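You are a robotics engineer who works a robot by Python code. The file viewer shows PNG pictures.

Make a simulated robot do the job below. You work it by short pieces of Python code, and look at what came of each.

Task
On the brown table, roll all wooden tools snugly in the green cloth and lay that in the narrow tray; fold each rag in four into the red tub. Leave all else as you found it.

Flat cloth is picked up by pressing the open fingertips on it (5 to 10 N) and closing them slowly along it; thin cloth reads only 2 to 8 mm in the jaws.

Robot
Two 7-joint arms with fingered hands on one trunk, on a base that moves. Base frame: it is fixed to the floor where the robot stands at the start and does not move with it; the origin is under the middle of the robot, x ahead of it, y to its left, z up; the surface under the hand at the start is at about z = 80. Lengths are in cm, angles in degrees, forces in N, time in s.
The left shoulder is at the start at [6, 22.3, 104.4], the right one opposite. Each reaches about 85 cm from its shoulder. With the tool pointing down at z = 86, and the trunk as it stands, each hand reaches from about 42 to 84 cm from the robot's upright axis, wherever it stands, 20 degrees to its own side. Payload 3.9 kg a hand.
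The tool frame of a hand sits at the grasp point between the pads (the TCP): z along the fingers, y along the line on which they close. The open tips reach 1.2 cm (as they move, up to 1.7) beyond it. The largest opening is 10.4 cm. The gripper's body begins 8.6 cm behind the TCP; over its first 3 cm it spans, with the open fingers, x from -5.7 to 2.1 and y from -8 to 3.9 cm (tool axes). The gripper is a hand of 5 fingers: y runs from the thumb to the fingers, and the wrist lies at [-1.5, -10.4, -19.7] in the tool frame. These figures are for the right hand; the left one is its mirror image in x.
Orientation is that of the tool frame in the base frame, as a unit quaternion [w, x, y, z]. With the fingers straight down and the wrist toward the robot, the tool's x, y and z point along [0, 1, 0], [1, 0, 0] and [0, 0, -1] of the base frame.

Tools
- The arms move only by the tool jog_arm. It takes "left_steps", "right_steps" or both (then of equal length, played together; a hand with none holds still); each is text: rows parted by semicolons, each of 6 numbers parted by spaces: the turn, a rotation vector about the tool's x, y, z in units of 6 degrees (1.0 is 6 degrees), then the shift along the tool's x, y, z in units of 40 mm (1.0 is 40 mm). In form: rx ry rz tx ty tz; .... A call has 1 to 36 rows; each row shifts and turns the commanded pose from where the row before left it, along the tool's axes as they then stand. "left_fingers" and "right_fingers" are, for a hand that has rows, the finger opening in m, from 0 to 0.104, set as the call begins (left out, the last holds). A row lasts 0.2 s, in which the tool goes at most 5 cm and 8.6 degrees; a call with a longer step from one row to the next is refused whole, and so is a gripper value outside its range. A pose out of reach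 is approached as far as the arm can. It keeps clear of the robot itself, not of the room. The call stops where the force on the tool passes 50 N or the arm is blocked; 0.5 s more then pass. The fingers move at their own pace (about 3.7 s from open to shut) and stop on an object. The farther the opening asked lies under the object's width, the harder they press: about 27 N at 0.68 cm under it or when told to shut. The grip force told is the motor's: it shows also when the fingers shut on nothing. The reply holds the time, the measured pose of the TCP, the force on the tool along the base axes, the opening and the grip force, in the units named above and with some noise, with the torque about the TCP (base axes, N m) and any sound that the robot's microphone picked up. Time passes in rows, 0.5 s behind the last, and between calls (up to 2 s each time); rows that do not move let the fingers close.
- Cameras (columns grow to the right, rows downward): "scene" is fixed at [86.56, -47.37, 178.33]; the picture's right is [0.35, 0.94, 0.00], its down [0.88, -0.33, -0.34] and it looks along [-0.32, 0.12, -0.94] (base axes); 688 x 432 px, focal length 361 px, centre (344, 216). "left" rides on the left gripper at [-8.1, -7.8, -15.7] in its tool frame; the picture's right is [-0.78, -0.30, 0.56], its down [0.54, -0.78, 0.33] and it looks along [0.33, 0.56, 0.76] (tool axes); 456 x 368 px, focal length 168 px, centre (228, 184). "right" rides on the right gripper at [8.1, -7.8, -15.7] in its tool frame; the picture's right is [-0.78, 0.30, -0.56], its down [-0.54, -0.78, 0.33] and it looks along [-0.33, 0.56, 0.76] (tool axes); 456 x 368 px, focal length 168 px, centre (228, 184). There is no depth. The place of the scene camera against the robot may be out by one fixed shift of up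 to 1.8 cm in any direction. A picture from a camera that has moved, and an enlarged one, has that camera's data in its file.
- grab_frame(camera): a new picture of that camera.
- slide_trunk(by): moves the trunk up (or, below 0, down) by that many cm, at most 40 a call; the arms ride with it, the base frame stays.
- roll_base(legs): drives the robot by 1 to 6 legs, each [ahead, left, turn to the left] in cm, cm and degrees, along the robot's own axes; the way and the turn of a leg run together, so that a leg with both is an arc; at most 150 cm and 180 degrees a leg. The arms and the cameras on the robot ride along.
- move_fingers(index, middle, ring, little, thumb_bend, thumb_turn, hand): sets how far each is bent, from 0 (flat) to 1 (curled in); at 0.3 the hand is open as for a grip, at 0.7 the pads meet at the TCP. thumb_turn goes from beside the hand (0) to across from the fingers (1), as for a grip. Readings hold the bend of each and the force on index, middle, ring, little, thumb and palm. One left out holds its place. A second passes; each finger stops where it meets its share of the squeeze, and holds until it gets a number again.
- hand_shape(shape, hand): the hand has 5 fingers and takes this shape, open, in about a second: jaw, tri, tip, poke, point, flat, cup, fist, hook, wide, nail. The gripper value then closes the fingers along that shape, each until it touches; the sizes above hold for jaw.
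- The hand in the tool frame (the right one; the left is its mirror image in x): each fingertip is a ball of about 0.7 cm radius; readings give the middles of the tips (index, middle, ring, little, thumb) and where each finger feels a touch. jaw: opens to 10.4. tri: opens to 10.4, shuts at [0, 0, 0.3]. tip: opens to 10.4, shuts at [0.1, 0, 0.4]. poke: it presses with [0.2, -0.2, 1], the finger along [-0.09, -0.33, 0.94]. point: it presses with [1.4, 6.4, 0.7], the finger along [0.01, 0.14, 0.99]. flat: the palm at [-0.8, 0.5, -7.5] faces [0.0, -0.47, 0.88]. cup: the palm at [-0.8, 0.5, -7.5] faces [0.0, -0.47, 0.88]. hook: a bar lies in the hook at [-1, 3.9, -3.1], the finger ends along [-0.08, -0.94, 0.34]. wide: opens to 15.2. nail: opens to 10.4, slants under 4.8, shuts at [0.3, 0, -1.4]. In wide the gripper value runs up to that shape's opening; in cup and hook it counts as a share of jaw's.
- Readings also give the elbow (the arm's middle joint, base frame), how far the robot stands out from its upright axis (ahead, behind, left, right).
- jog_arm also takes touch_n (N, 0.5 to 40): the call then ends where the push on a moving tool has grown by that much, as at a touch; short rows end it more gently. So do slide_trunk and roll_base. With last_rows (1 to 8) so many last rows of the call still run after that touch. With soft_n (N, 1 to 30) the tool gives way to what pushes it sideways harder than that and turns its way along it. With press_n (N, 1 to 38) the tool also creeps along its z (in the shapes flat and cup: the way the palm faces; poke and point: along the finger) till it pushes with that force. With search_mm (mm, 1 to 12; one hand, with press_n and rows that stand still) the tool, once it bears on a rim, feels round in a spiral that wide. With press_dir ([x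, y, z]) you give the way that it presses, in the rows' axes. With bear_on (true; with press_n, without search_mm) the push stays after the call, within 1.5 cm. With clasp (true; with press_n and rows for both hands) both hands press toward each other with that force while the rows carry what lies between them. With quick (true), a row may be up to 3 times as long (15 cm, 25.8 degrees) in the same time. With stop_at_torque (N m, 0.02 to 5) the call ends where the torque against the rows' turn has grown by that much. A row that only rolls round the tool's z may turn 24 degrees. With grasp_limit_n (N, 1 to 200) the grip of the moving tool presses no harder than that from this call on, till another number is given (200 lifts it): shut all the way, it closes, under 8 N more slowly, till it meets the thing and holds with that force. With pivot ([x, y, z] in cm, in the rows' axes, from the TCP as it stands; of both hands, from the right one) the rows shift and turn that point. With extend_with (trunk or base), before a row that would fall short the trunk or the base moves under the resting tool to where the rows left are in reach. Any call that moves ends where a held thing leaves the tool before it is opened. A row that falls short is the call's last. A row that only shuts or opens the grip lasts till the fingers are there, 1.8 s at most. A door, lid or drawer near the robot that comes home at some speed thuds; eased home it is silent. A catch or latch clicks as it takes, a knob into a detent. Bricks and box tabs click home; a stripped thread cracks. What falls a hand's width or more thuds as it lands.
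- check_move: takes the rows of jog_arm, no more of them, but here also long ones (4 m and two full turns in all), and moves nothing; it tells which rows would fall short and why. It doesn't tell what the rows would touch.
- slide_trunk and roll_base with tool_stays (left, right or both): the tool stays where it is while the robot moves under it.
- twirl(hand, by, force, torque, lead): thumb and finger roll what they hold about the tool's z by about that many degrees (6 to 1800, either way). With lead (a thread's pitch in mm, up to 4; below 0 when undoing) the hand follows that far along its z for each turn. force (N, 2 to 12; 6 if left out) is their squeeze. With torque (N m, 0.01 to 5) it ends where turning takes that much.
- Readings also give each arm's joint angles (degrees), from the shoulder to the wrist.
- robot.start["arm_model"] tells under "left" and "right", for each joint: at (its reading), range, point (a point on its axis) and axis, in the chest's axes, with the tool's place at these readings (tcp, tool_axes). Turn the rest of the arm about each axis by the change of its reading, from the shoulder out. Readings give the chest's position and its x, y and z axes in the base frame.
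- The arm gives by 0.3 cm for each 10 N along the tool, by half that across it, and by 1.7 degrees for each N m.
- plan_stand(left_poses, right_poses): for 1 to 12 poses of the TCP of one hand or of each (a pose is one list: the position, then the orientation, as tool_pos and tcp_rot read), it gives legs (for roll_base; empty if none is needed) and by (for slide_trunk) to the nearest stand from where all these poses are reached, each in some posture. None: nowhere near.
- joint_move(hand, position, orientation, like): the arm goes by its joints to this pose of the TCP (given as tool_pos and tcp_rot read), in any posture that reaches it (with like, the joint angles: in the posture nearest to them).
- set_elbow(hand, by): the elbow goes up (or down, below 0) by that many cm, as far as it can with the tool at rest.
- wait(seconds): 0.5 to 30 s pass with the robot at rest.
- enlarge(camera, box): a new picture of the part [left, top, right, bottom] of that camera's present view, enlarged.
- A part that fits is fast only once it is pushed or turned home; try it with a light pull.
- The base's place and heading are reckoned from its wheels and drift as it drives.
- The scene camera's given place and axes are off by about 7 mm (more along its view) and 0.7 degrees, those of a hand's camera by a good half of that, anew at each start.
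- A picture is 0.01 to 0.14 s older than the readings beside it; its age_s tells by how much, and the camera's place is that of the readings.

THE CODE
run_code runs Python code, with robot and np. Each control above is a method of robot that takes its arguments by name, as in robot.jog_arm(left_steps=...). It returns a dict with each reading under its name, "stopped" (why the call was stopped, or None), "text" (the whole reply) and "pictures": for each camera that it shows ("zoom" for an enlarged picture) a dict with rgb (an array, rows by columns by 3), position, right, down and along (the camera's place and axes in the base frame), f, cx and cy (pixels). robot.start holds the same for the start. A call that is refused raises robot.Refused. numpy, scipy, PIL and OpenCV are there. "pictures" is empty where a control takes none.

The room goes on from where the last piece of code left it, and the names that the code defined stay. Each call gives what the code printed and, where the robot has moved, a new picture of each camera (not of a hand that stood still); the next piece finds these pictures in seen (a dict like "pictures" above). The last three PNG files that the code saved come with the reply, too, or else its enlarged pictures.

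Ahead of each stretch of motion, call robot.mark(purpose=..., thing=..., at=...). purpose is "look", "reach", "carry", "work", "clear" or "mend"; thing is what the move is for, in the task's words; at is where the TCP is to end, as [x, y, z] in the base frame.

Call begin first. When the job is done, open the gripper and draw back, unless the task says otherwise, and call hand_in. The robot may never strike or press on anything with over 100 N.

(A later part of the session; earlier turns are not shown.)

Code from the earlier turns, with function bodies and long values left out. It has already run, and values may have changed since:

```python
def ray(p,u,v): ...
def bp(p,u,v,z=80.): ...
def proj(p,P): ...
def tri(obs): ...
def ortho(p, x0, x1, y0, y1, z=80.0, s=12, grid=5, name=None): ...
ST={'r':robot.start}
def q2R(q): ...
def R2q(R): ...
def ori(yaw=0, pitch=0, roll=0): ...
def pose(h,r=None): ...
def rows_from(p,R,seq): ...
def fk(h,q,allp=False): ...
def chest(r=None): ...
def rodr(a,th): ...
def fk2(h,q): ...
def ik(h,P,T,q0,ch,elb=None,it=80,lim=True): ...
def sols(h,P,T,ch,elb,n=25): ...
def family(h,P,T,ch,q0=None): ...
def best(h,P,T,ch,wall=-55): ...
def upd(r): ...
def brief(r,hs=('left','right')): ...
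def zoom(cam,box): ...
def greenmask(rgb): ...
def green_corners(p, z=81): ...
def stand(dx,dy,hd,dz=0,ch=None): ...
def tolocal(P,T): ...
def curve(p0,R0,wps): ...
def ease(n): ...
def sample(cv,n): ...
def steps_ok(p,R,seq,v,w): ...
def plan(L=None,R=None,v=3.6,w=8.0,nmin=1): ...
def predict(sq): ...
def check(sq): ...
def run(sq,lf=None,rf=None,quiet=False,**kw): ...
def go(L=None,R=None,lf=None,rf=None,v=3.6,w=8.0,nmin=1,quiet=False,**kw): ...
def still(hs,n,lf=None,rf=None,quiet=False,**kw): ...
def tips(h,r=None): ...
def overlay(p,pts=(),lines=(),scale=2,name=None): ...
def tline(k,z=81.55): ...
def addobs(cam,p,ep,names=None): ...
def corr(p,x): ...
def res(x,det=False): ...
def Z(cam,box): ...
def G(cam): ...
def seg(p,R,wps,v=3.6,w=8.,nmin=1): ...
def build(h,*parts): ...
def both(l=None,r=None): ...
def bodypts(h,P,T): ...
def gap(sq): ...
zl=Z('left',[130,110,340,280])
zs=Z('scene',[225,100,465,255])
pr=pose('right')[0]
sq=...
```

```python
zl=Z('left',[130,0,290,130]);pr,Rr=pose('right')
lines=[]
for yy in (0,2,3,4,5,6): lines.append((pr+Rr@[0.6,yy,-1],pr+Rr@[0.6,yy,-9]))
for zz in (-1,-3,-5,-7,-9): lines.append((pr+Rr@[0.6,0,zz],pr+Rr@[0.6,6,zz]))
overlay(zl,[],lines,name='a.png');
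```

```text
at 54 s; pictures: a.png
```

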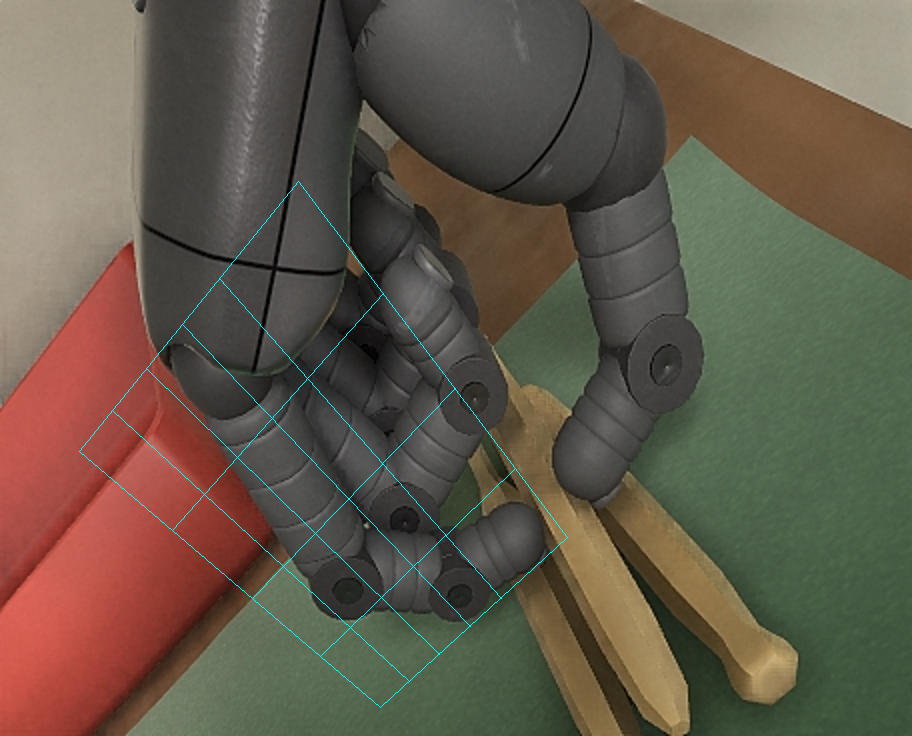

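```python
robot.mark(purpose='reach',thing='wooden tools',at=[49.3,-53.6,79.4])
def at(P,R,loc): return np.array(P,float)-R@np.array(loc,float)
Ra=ori(-1.3,11)
pl=pose('left')[0]
sq=both(build('left',([(pl+[0,0,2.4],None)],dict(v=.9)),4,([([52.5,-22,84],ori(-50)),([49.8,-30,83],ori(-6)),([49.6,-31.2,80.9],ori(-3))],dict(v=2.8,w=7))),
        build('right',2,([([46.9,-31.4,83],None),([47,-42,85],ori(-2,5)),(at([50.4,-52.5,85.5],Ra,[.3,1.72,-1.42]),Ra),(at([51.0,-53.2,82.3],Ra,[.3,1.72,-1.42]),Ra)],dict(v=3.2))))
print(gap(sq));predict(sq);print(check(sq))
r=run(sq,rf=2.0);print(tips('right')[[0,4]].round(2))
overlay(Z('right',[120,100,300,270]),name='a.png');overlay(Z('left',[160,0,456,270]),name='b.png');
zs=Z('scene',[225,100,465,255]);ortho(zs,33,66,-65,0,z=80.7,s=16,name='c.png',grid=2);
```

```text
(np.float64(2.6), 22)
left n 23 err 0.0 margin 17.0 elb ymin 0.4 end [ 65.  -6. -95.  69.  28. -79.  93.] [ 37.   0. 107.]
right n 23 err 0.0 margin 32.0 elb ymin -51.9 end [ 12.  32.  -5.  92.  36. -52.  -4.] [  6. -51.  94.]
every row is in reach
t 59.2 stopped: None
  left pos [49.48, -31.23, 80.73] F [0.0, 0.4, -0.3] w 0.7 gf 5.0 ff [4.2, 0.1, 0.1, 0.1, 3.4, 0.1] elb [36.3, 0.6, 106.2] q [63, -5, -93, 70, 26, -80, 92]
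  right pos [49.41, -53.55, 80.54] F [-0.4, 0.0, -0.6] w 2.02 gf 0.0 ff [0.0, 0.0, 0.0, 0.0, 0.0, 0.0] elb [5.4, -51.39, 94.4] q [11, 32, -5, 93, 34, -52, -2]
[[ 50.85 -53.3   82.2 ]
 [ 47.37 -53.2   81.67]]
at 59 s; pictures: scene, right, left, a.png, b.png, c.png
```

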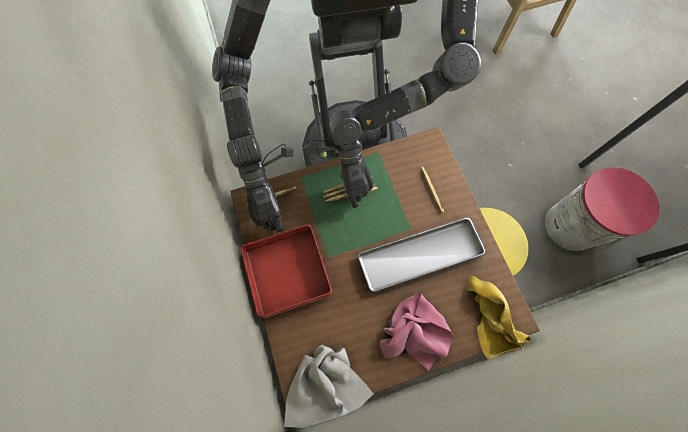

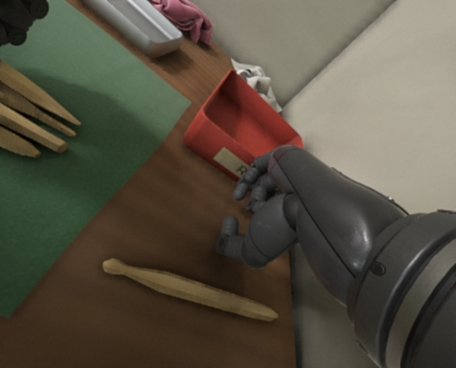

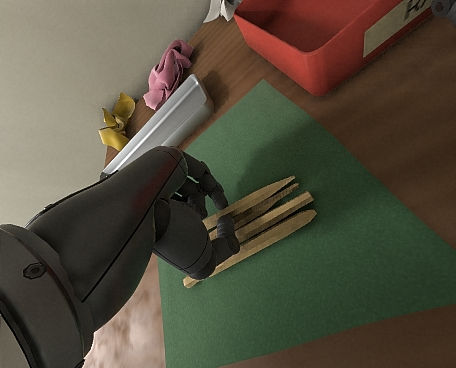

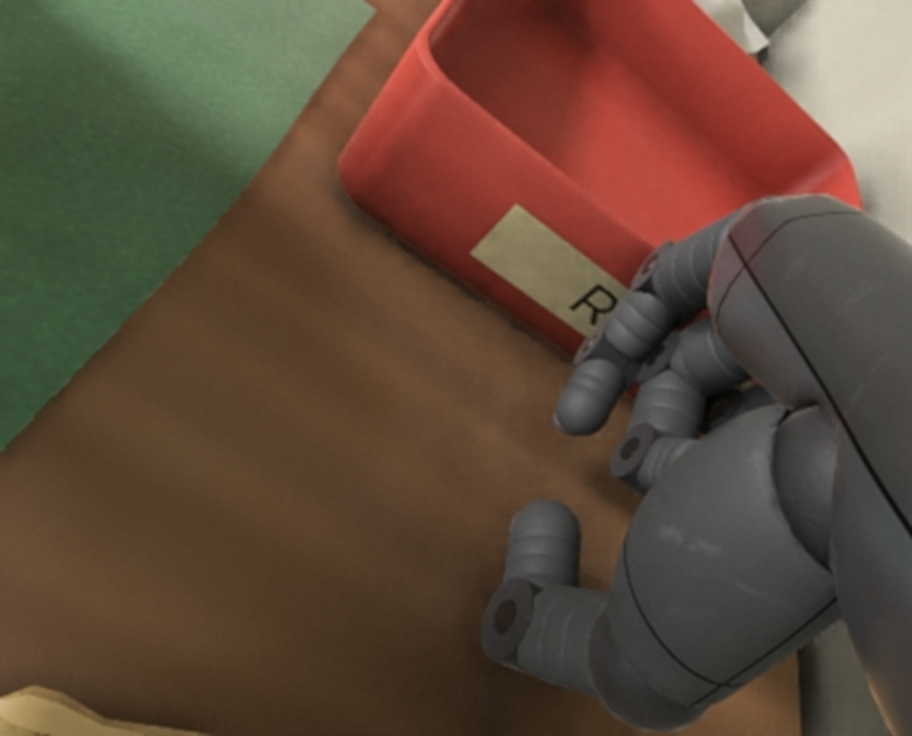

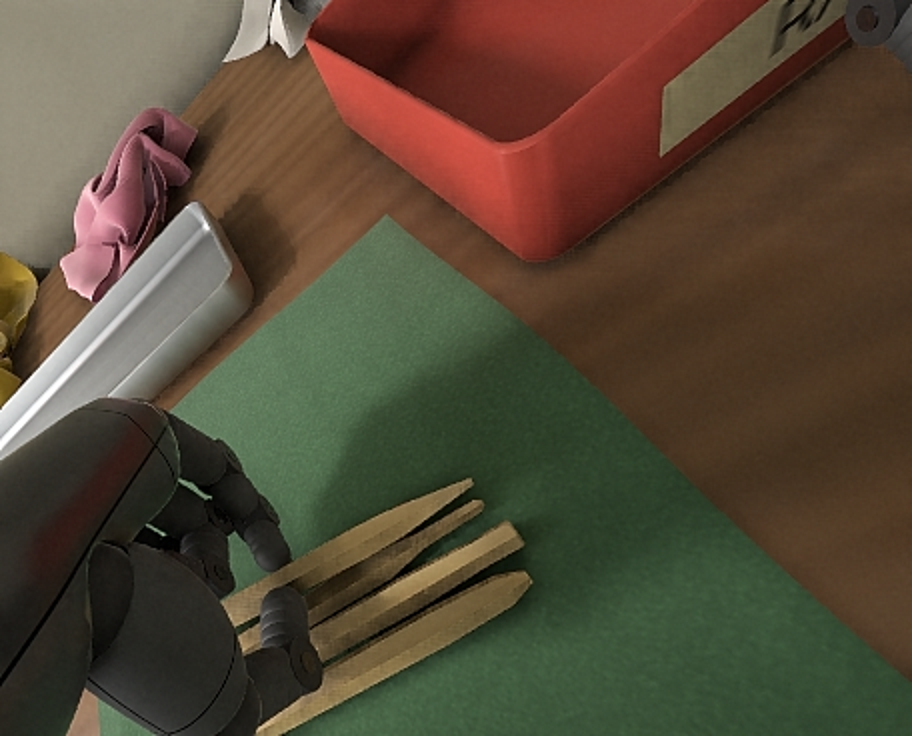

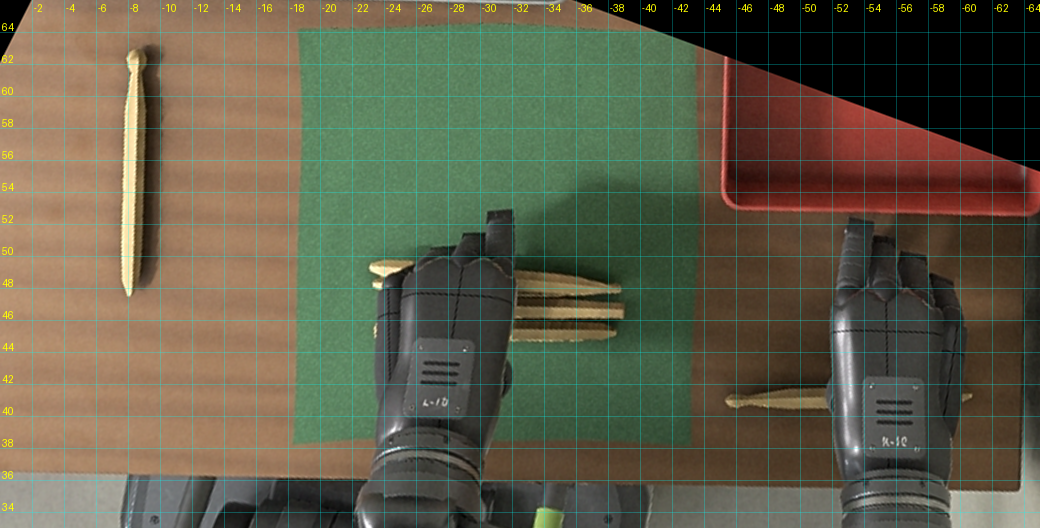

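```python
print([ (k,v) for k,v in ST['r'].items() if 'sound' in k or 'hear' in k]);print(ST['r']['text'][:200])
_KNOWN=set(robot.start.keys())
def brief(r,hs=('left','right')):
    ex={k:v for k,v in r.items() if k not in _KNOWN and 'allow a turn' not in k and 'mean force' not in k}
    print('t',r.get('t'),'stopped:',r.get('stopped'),ex if ex else '')
    for h in hs:
        if h+'_tool_pos' in r:
            print(' ',h,'pos',r[h+'_tool_pos'],'F',r[h+'_force'],'w',r[h+'_gripper_width'],'gf',r[h+'_gripper_force'],'ff',r[h+'_finger forces'],'elb',r[h+'_elbow'],'q',[round(x) for x in r[h+'_joint angles']])
robot.mark(purpose='reach',thing='wooden tools',at=[41.3,-53.3,79.3])
sq=both(build('left',2,([([49.6,-31.1,83.3],None),([52.5,-20,85],ori(-50)),([55.3,-9,83.5],ori(-90)),([55.4,-8.35,81.5],ori(-91.5))],dict(v=3.2))),
        build('right',([([48.3,-53.5,82.6],ori(0,8)),([43,-53.3,83],ori(1,2)),([41.3,-53.3,81.3],ori(1.5))],dict(v=1.6))))
print(gap(sq));predict(sq)
r=run(sq,lf=2.5,rf=2.6);print(tips('right')[[0,4]].round(2),tips('left')[[0,4]].round(2))
overlay(Z('right',[120,120,300,270]),name='a.png');overlay(Z('left',[160,120,340,270]),name='b.png');
zs=Z('scene',[225,100,465,255]);ortho(zs,33,66,-65,0,z=80.7,s=16,name='c.png',grid=2);
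```

```text
[]
t: 59.2
left_tool_pos: [49.48, -31.23, 80.73]
left_tcp_rot: [-0.001, 0.726, 0.688, 0.001]
left_force: [0.0, 0.4, -0.3]
left_wrist_torque: [-0.06, 0.0, -0.02]
left_gripper_width: 0.7
left_gripper_force
(np.float64(2.4), 0)
left n 16 err 0.0 margin 17.0 elb ymin 0.4 end [ 70.  35. -93.  73. 110. -46. -58.] [ 38.  23. 112.]
right n 16 err 0.0 margin 40.0 elb ymin -54.4 end [  4.  39.  -3. 104.  41. -65.  -0.] [  1. -54.  96.]
t 63.0 stopped: None 
  left pos [55.39, -8.29, 81.48] F [0.2, 0.4, 0.0] w 2.43 gf 0.0 ff [0.1, 0.0, 0.0, 0.0, 0.1, 0.0] elb [37.5, 23.2, 111.0] q [69, 35, -91, 74, 109, -47, -58]
  right pos [41.35, -53.28, 81.29] F [-0.1, 0.1, -0.2] w 2.62 gf 0.1 ff [0.0, 0.0, 0.0, 0.1, 0.0, 0.0] elb [0.8, -54.5, 96.3] q [3, 40, -2, 105, 41, -64, 0]
[[ 43.42 -53.06  82.68]
 [ 39.29 -53.09  82.76]] [[ 55.04 -10.28  82.79]
 [ 55.22  -6.33  82.97]]
at 63 s; pictures: scene, right, left, a.png, b.png, c.png
```

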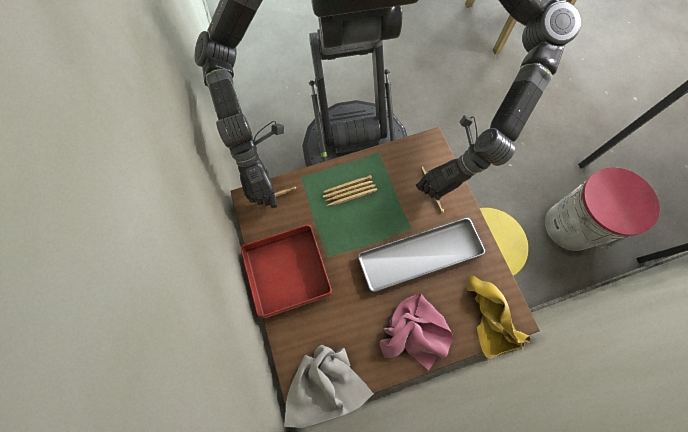

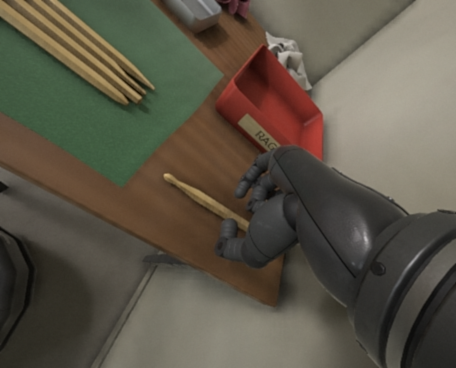

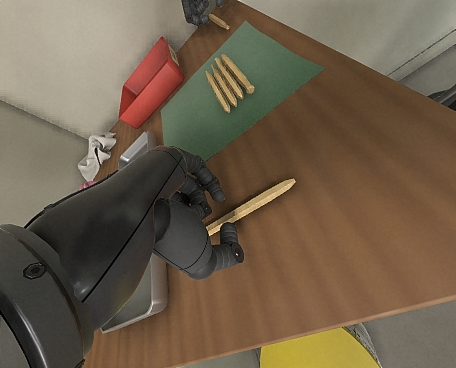

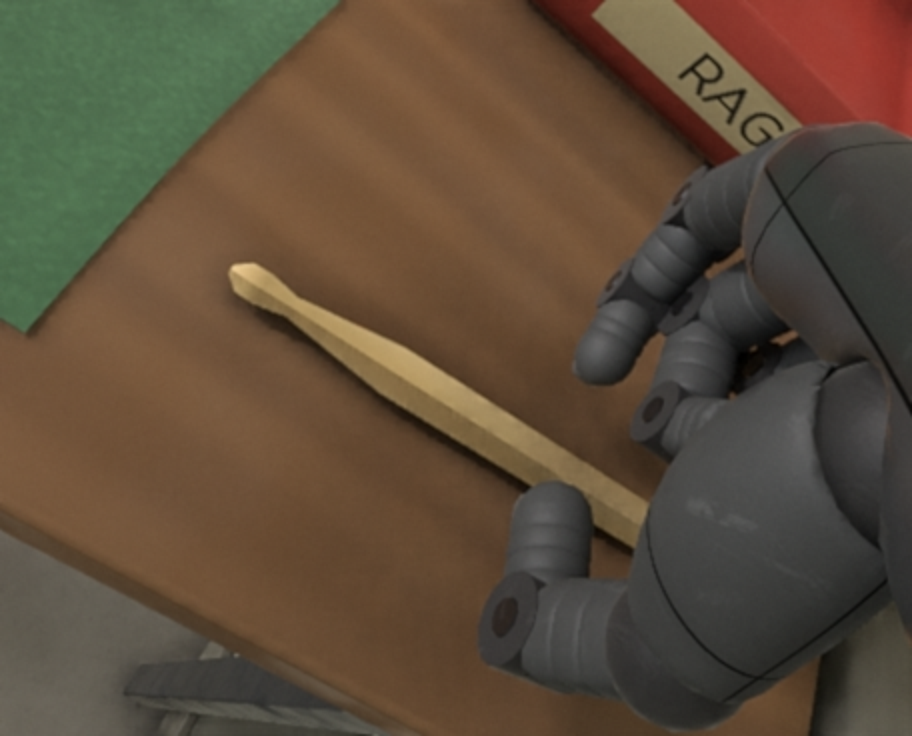

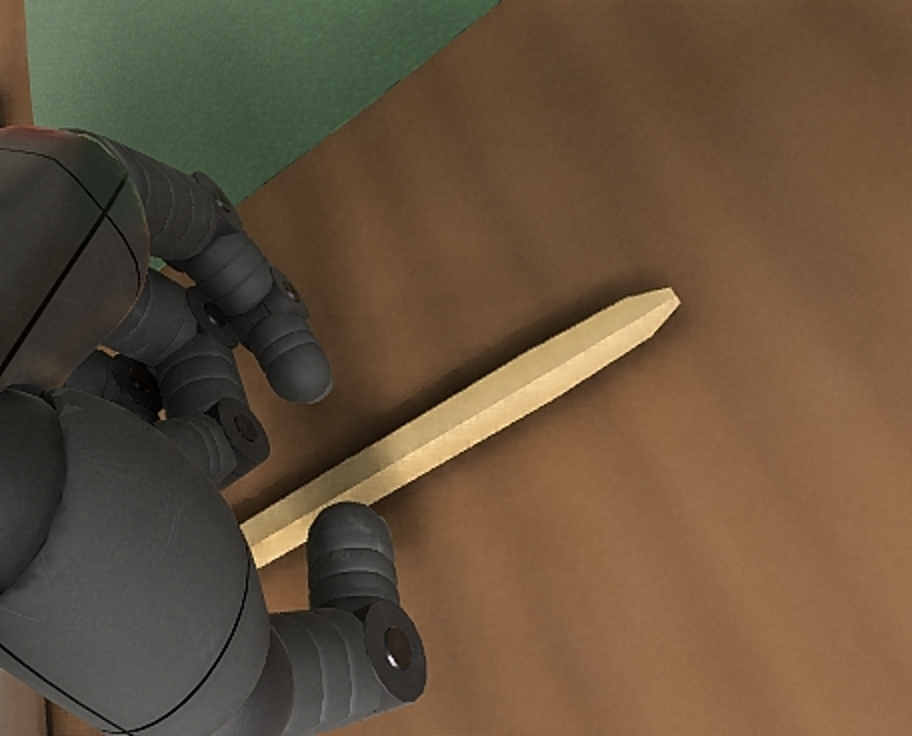

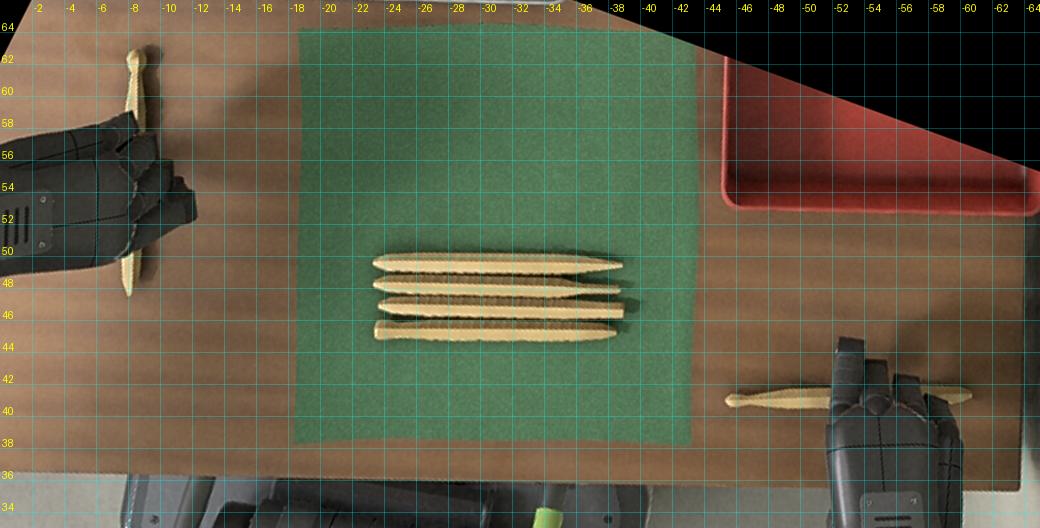

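```python
r=go(L=[([55.45,-8.35,79.35],ori(-91.5))],R=[([41.35,-53.3,79.35],ori(1.5))],v=.6)
r=still(['left','right'],3,lf=0,rf=0,press_n=3,grasp_limit_n=5)
assert r['left_gripper_width']>.5 and r['right_gripper_width']>.5
robot.mark(purpose='carry',thing='wooden tools',at=[46.4,-31.1,80.6])
pl,pr=pose('left')[0],pose('right')[0]
sq=both(build('left',([(pl+[0,0,2.6],None)],dict(v=.9))),
        build('right',([(pr+[0,0,2.4],None)],dict(v=.9)),([([44.5,-42,84],ori(0)),([46.3,-32,83],ori(-1))  ,([46.3,-31.1,81.5],ori(-1))],dict(v=2.8)),([([46.3,-31.1,80.7],None)],dict(v=.5))))
print(gap(sq));r=run(sq)
overlay(Z('right',[120,120,300,270]),name='a.png');overlay(Z('left',[160,0,340,270]),name='b.png');
```

```text
t 64.7 stopped: None {'left_touch': [[-0.58, 1.45, -0.65], None, None, None, None]}
  left pos [55.51, -8.36, 79.36] F [0.3, 0.2, 1.1] w 2.43 gf 0.1 ff [0.6, 0.0, 0.0, 0.1, 0.0, 0.0] elb [37.5, 22.4, 110.1] q [67, 34, -92, 71, 110, -46, -61]
  right pos [41.33, -53.22, 79.39] F [-0.7, 0.2, -0.2] w 2.62 gf 0.0 ff [0.0, 0.0, 0.0, 0.0, 0.0, 0.0] elb [0.8, -53.9, 95.8] q [3, 38, -4, 102, 40, -63, -1]
t 67.2 stopped: None {'left_touch': [[-0.37, 0.61, -1.16], None, None, None, [-0.36, -0.73, -1.19]], 'right_touch': [[0.43, 0.47, -1.23], None, None, None, [0.31, -0.73, -1.18]]}
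  left pos [55.47, -8.31, 79.34] F [0.4, 0.2, 3.6] w 0.76 gf 5.2 ff [6.6, 0.0, 0.1, 0.0, 6.1, 0.0] elb [37.5, 22.4, 110.0] q [67, 34, -92, 71, 110, -46, -61]
  right pos [41.34, -53.27, 79.33] F [-0.7, -0.9, 2.8] w 0.78 gf 4.9 ff [5.3, 0.0, 0.0, 0.0, 5.9, 0.0] elb [0.9, -53.9, 95.8] q [3, 38, -4, 102, 40, -62, -1]
(np.float64(17.9), 15)
t 71.9 stopped: None {'left_touch': [[-0.23, 0.4, -0.96], None, None, None, [-0.3, -0.78, -1.22]], 'right_touch': [[0.25, 0.37, -1.03], None, None, None, [0.28, -0.66, -1.06]]}
  left pos [55.48, -8.31, 81.78] F [0.4, 0.5, -0.4] w 0.68 gf 5.8 ff [4.8, 0.0, 0.0, 0.0, 4.1, 0.0] elb [37.6, 23.1, 111.3] q [70, 35, -91, 74, 109, -47, -58]
  right pos [46.46, -31.02, 80.74] F [-0.5, 0.0, 3.5] w 0.57 gf 5.0 ff [5.0, 0.0, 0.0, 0.0, 5.4, 0.0] elb [9.1, -42.9, 91.0] q [15, 16, -27, 108, 7, -78, 23]
at 72 s; pictures: scene, right, left, a.png, b.png
```

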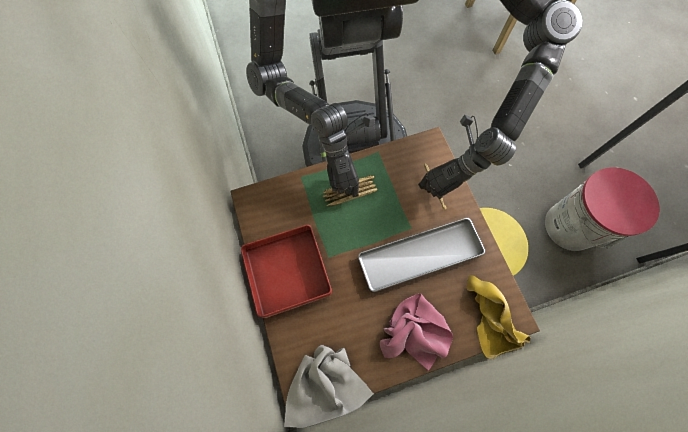

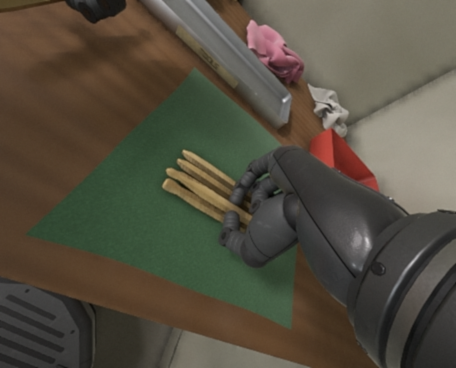

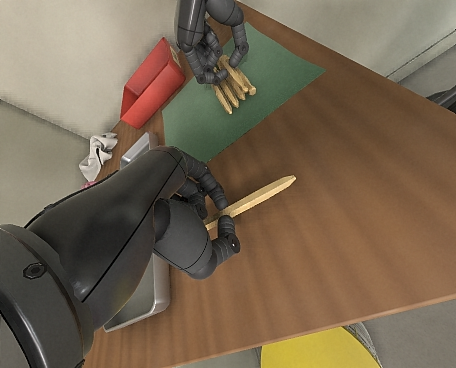

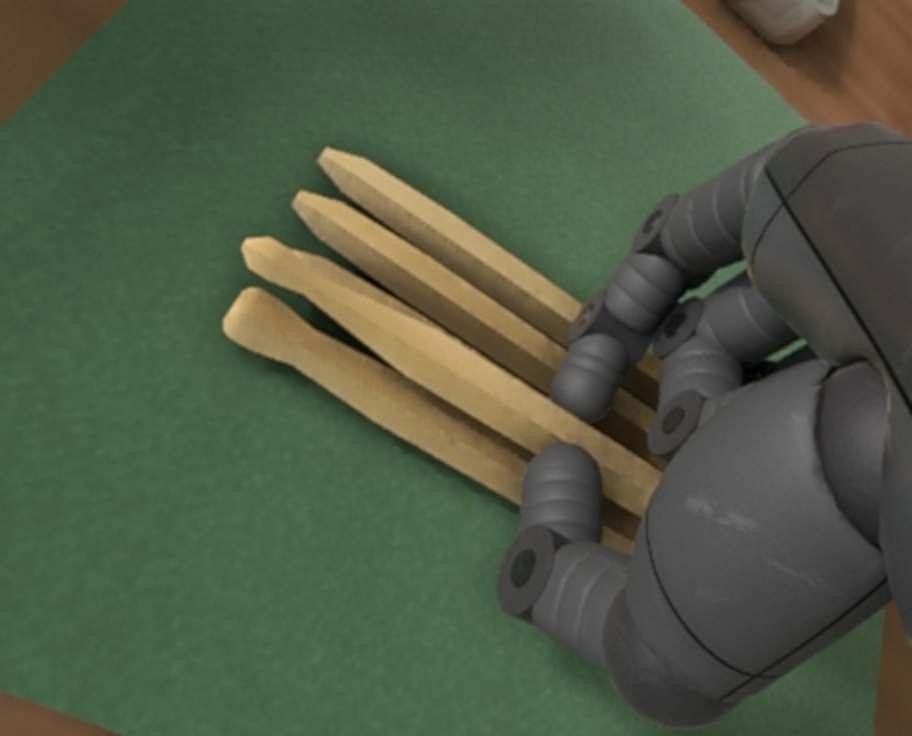

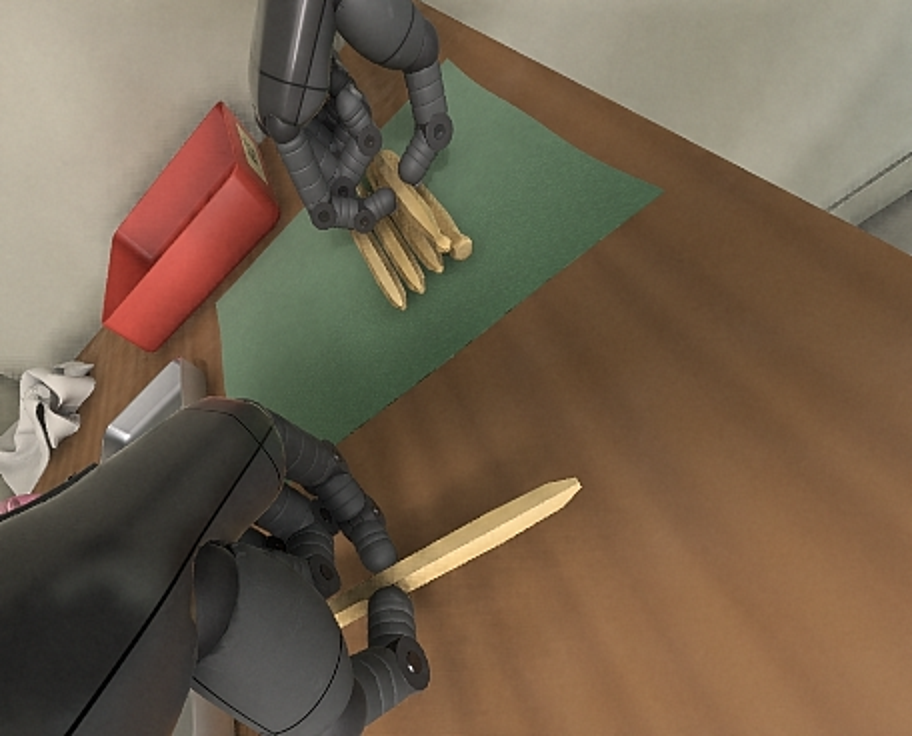

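```python
robot.mark(purpose='carry',thing='wooden tools',at=[47.9,-30.9,81.6])
sq=both(build('left',6,([([52,-20,85],ori(-50)),([48,-30,84],ori(-4)),([47.9,-30.9,82.3],ori(0))],dict(v=2.8,w=7)),([([47.9,-30.9,81.65],None)],dict(v=.5))),
        build('right',2,([([46.3,-31.2,83.5],None),([43,-42,85.5],ori(3)),([40,-50,85.5],ori(10))],dict(v=3.2))))
print(gap(sq));predict(sq)
r=run(sq,rf=1.8)
overlay(Z('right',[0,0,228,184]),name='a.png');overlay(Z('left',[160,120,340,270]),name='b.png');
```

```text
(np.float64(6.1), 19)
left n 23 err 0.0 margin 17.0 elb ymin 0.3 end [ 66.  -6. -96.  73.  30. -83.  98.] [ 37.   0. 107.]
right n 23 err 0.0 margin 28.0 elb ymin -55.6 end [  4.  43.  -2. 112.  47. -70.  -3.] [  1. -56.  98.]
t 78.5 stopped: None {'left_touch': [[-0.19, 0.39, -0.99], None, None, None, [-0.26, -0.8, -1.21]]}
  left pos [47.79, -30.88, 81.49] F [0.2, 0.2, 0.1] w 0.7 gf 5.3 ff [4.9, 0.1, 0.0, 0.1, 4.2, 0.1] elb [36.1, 0.8, 105.8] q [62, -5, -92, 74, 24, -85, 95]
  right pos [39.91, -50.19, 85.32] F [-0.7, -0.1, -0.3] w 1.84 gf 0.2 ff [0.1, 0.0, 0.0, 0.1, 0.0, 0.0] elb [0.8, -55.7, 97.5] q [4, 42, -2, 112, 47, -71, -3]
at 79 s; pictures: scene, right, left, a.png, b.png
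```

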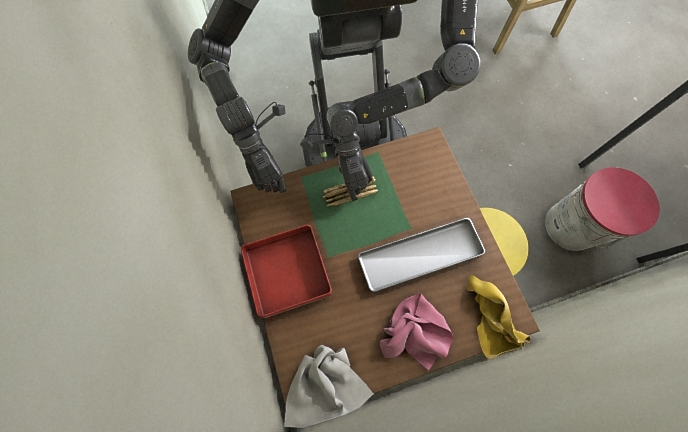

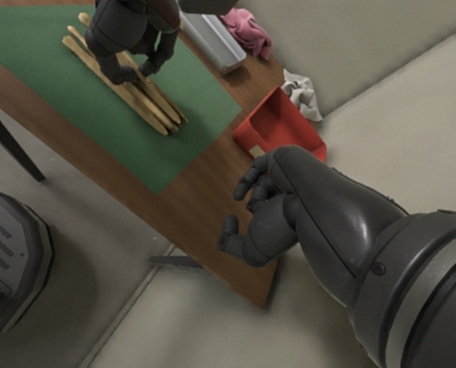

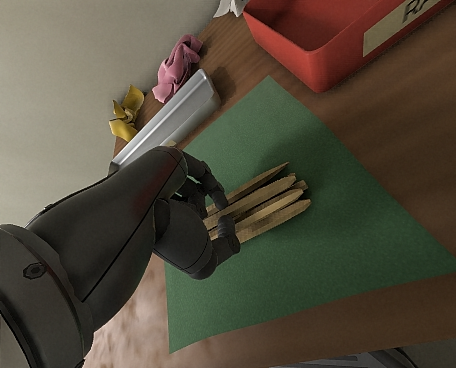

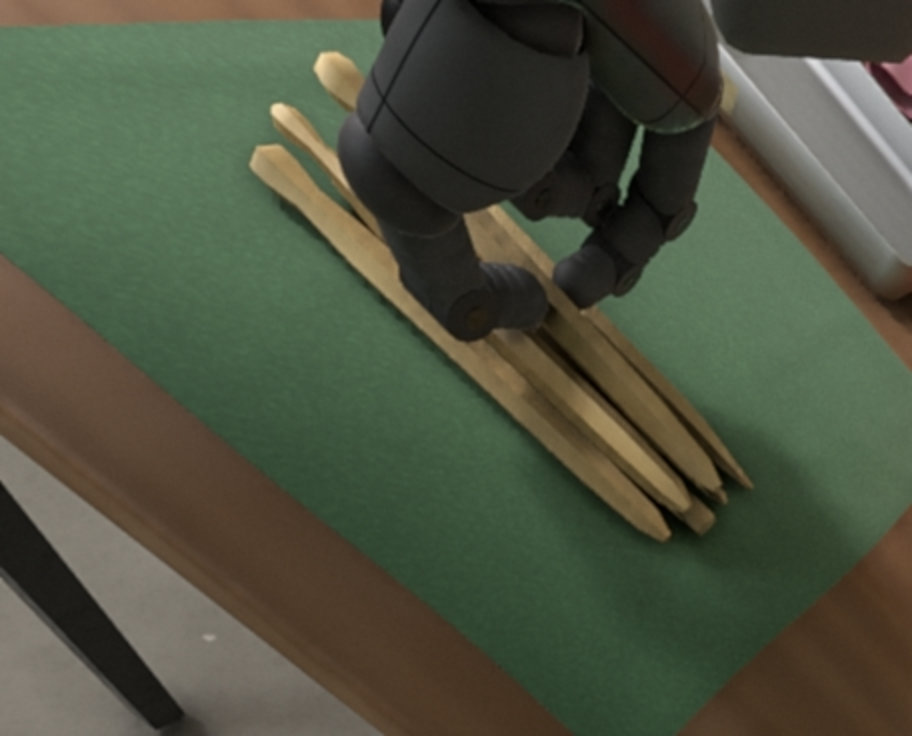

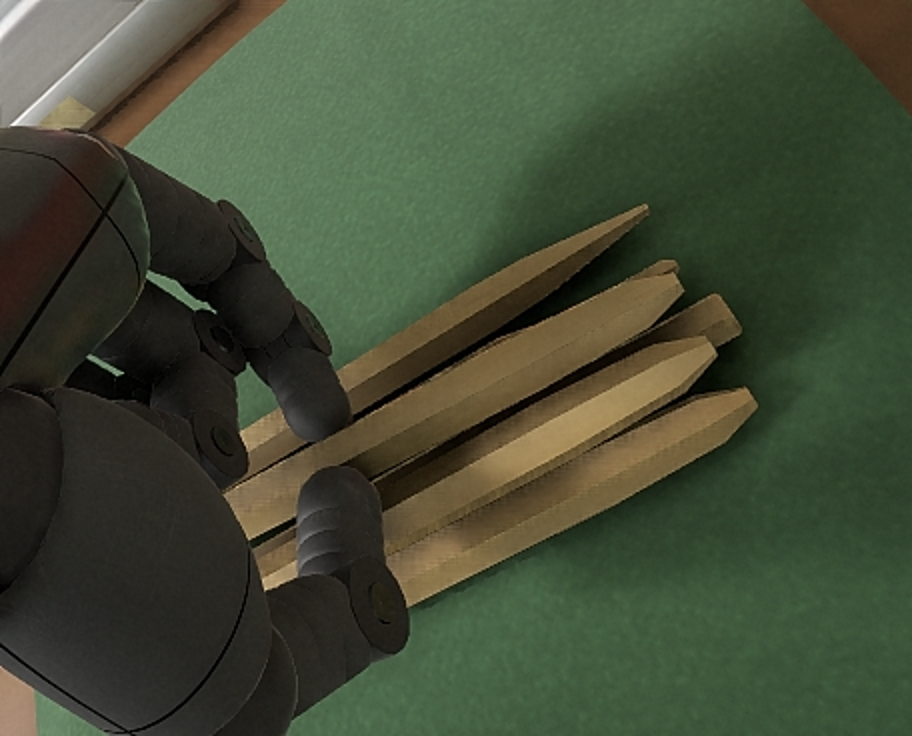

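```python
robot.mark(purpose='reach',thing='green cloth',at=[40.6,-38.3,81.3])
sq=both(build('left',2,([([47.8,-30.8,84.3],None),([43,-24,87],ori(0,0,-7))],dict(v=3.2))),
        build('right',5,([([41,-44,87],ori(0,0,7))],dict(v=2))))
print(gap(sq));r=run(sq,lf=1.8)
r=upd(robot.hand_shape(shape='tip',hand='right'));r=upd(robot.hand_shape(shape='tip',hand='left'))
sq=both(build('left',([([40.6,-22.3,83],ori(0,0,-10))],dict(nmin=13))),build('right',([([40.4,-38.3,83],ori(0,0,10))],dict(nmin=13))))
print(gap(sq));r=run(sq,lf=2.5,rf=2.5);print(r['right_fingertips'],tips('right').round(2),tips('left').round(2))
ortho(G('right'),33,55,-46,-16,z=80.3,s=24,name='a.png',grid=2);ortho(G('left'),33,55,-46,-16,z=80.3,s=24,name='b.png',grid=2)
zs=Z('scene',[225,100,465,255]);ortho(zs,33,66,-65,0,z=80.3,s=16,name='c.png',grid=2);
```

```text
(np.float64(3.6), 9)
t 81.9 stopped: None 
  left pos [42.95, -23.97, 87.08] F [-0.1, 0.3, -0.3] w 1.81 gf 0.1 ff [0.0, 0.0, 0.0, 0.0, 0.1, 0.0] elb [37.9, 9.8, 105.9] q [62, 11, -89, 106, 24, -95, 103]
  right pos [41.02, -43.96, 87.04] F [-0.5, -0.2, -0.2] w 1.84 gf 0.1 ff [0.0, 0.0, 0.0, 0.0, 0.1, 0.0] elb [3.1, -52.2, 94.6] q [7, 34, -5, 118, 37, -79, 14]
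(np.float64(1.1), 12)
t 86.9 stopped: None 
  left pos [40.57, -22.38, 83.02] F [-0.3, 0.1, 0.0] w 2.21 gf 0.1 ff [0.0, 0.0, 0.0, 0.1, 0.0, 0.1] elb [36.4, 12.4, 103.4] q [57, 15, -93, 109, 17, -91, 108]
  right pos [40.4, -38.3, 82.99] F [-0.2, -0.1, -0.2] w 2.43 gf 0.1 ff [0.1, 0.0, 0.1, 0.1, 0.0, 0.1] elb [1.8, -48.8, 92.4] q [3, 28, -11, 119, 30, -74, 17]
[[0.03, 1.89, 0.35], [-0.92, -0.38, -4.69], [-2.52, -0.73, -5.61], [-3.61, -0.78, -6.21], [-0.04, -2.06, 0.3]] [[ 42.29 -38.2   82.66]
 [ 40.01 -39.99  87.46]
 [ 39.67 -41.72  88.1 ]
 [ 39.63 -42.9   88.51]
 [ 38.34 -38.3   82.68]] [[ 42.47 -22.53  82.63]
 [ 40.21 -20.63  87.52]
 [ 39.87 -18.92  87.98]
 [ 39.79 -17.58  88.46]
 [ 38.6  -22.46  82.7 ]]
at 87 s; pictures: scene, right, left, a.png, b.png, c.png
```

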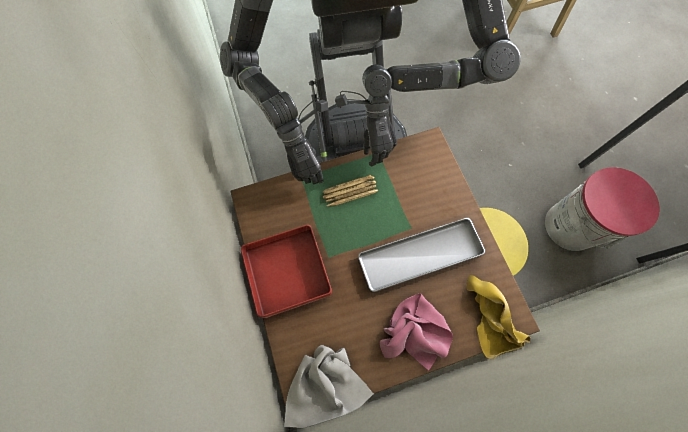

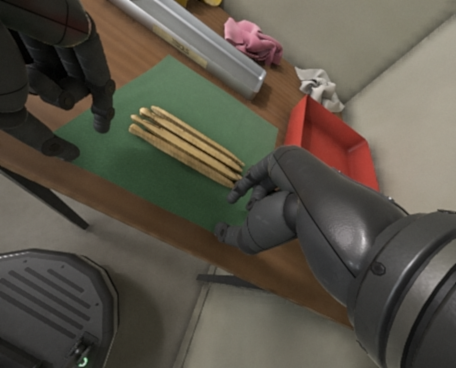

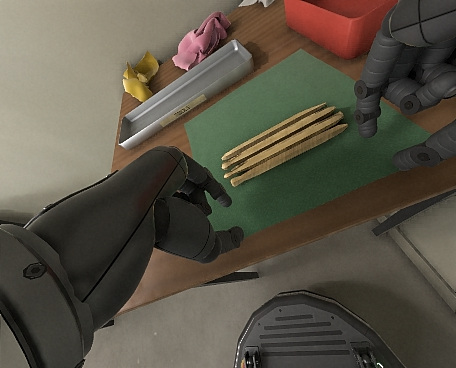

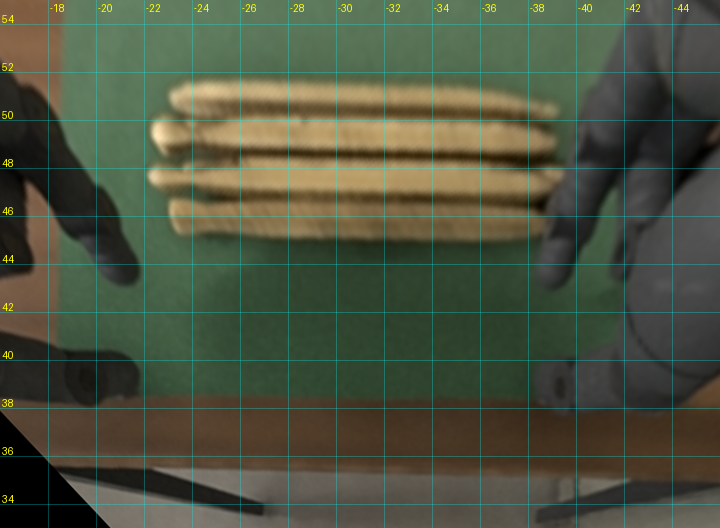

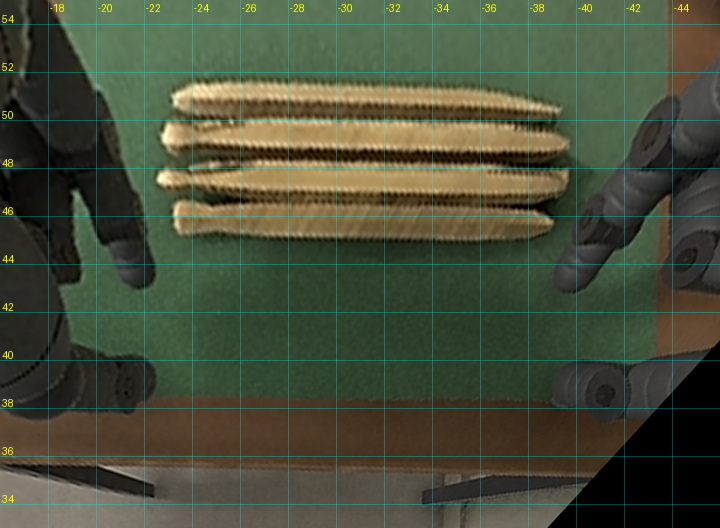

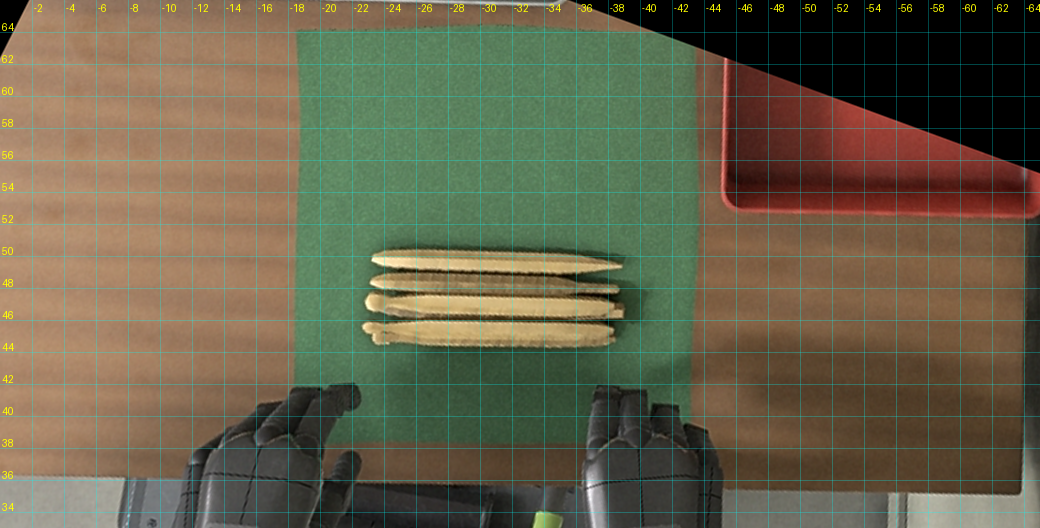

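```python
r=go(L=[([40.9,-22.3,81.35],ori(0,0,-10))],R=[([40.85,-38.3,81.35],ori(0,0,10))],v=.6)
r=still(['left','right'],4,press_n=6);print(tips('right')[[0,4]].round(2),tips('left')[[0,4]].round(2))
r=still(['left','right'],8,lf=0,rf=0,press_n=6,grasp_limit_n=7);print(tips('right')[[0,4]].round(2),tips('left')[[0,4]].round(2))
overlay(Z('right',[20,80,290,290]),name='a.png');overlay(Z('left',[186,70,456,280]),name='b.png');
zs=Z('scene',[225,100,465,255]);ortho(zs,33,66,-65,0,z=80.3,s=16,name='c.png',grid=2);
```

```text
t 88.1 stopped: None 
  left pos [40.92, -22.25, 81.28] F [-0.1, 0.2, 0.2] w 2.21 gf 0.0 ff [0.1, 0.1, 0.0, 0.0, 0.0, 0.0] elb [36.0, 12.4, 102.7] q [56, 15, -94, 107, 16, -89, 108]
  right pos [40.9, -38.28, 81.28] F [-0.7, 0.2, 0.2] w 2.43 gf 0.1 ff [0.0, 0.1, 0.0, 0.0, 0.0, 0.0] elb [1.8, -48.3, 92.2] q [3, 27, -11, 116, 29, -71, 16]
t 89.3 stopped: None {'left_touch': [None, None, None, None, [0.5, -2.2, 1.09]], 'right_touch': [None, None, None, None, [-0.58, -2.26, 1.06]]}
  left pos [40.91, -22.37, 81.23] F [-0.2, 0.6, 6.2] w 2.3 gf 0.0 ff [0.0, 0.1, 0.0, 0.0, 2.1, 0.1] elb [36.0, 12.3, 102.7] q [56, 15, -94, 106, 15, -89, 108]
  right pos [40.85, -38.22, 81.2] F [-0.9, -0.3, 7.2] w 2.46 gf 0.1 ff [0.0, 0.1, 0.1, 0.0, 5.9, 0.1] elb [1.8, -48.3, 92.1] q [3, 27, -12, 115, 29, -71, 16]
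[[ 42.74 -38.14  80.87]
 [ 38.87 -38.15  80.9 ]] [[ 42.86 -22.44  80.79]
 [ 38.94 -22.44  80.9 ]]
t 92.9 stopped: None {'left_touch': [None, None, None, None, [0.55, -1.21, 1.22]]}
  left pos [40.81, -22.38, 81.26] F [-1.8, 1.2, 7.3] w 0.0 gf 7.4 ff [0.0, 0.0, 0.0, 0.1, 3.6, 0.0] elb [35.9, 12.3, 102.6] q [56, 15, -94, 106, 15, -89, 108]
  right pos [40.78, -38.15, 81.25] F [-2.0, -0.2, 6.5] w 0.0 gf 6.9 ff [0.0, 0.0, 0.1, 0.1, 0.1, 0.0] elb [1.7, -48.3, 92.1] q [3, 27, -12, 115, 29, -71, 16]
[[ 41.28 -37.87  80.94]
 [ 40.18 -38.11  80.84]] [[ 41.21 -22.65  80.97]
 [ 39.81 -22.43  80.88]]
at 93 s; pictures: scene, right, left, a.png, b.png, c.png
```

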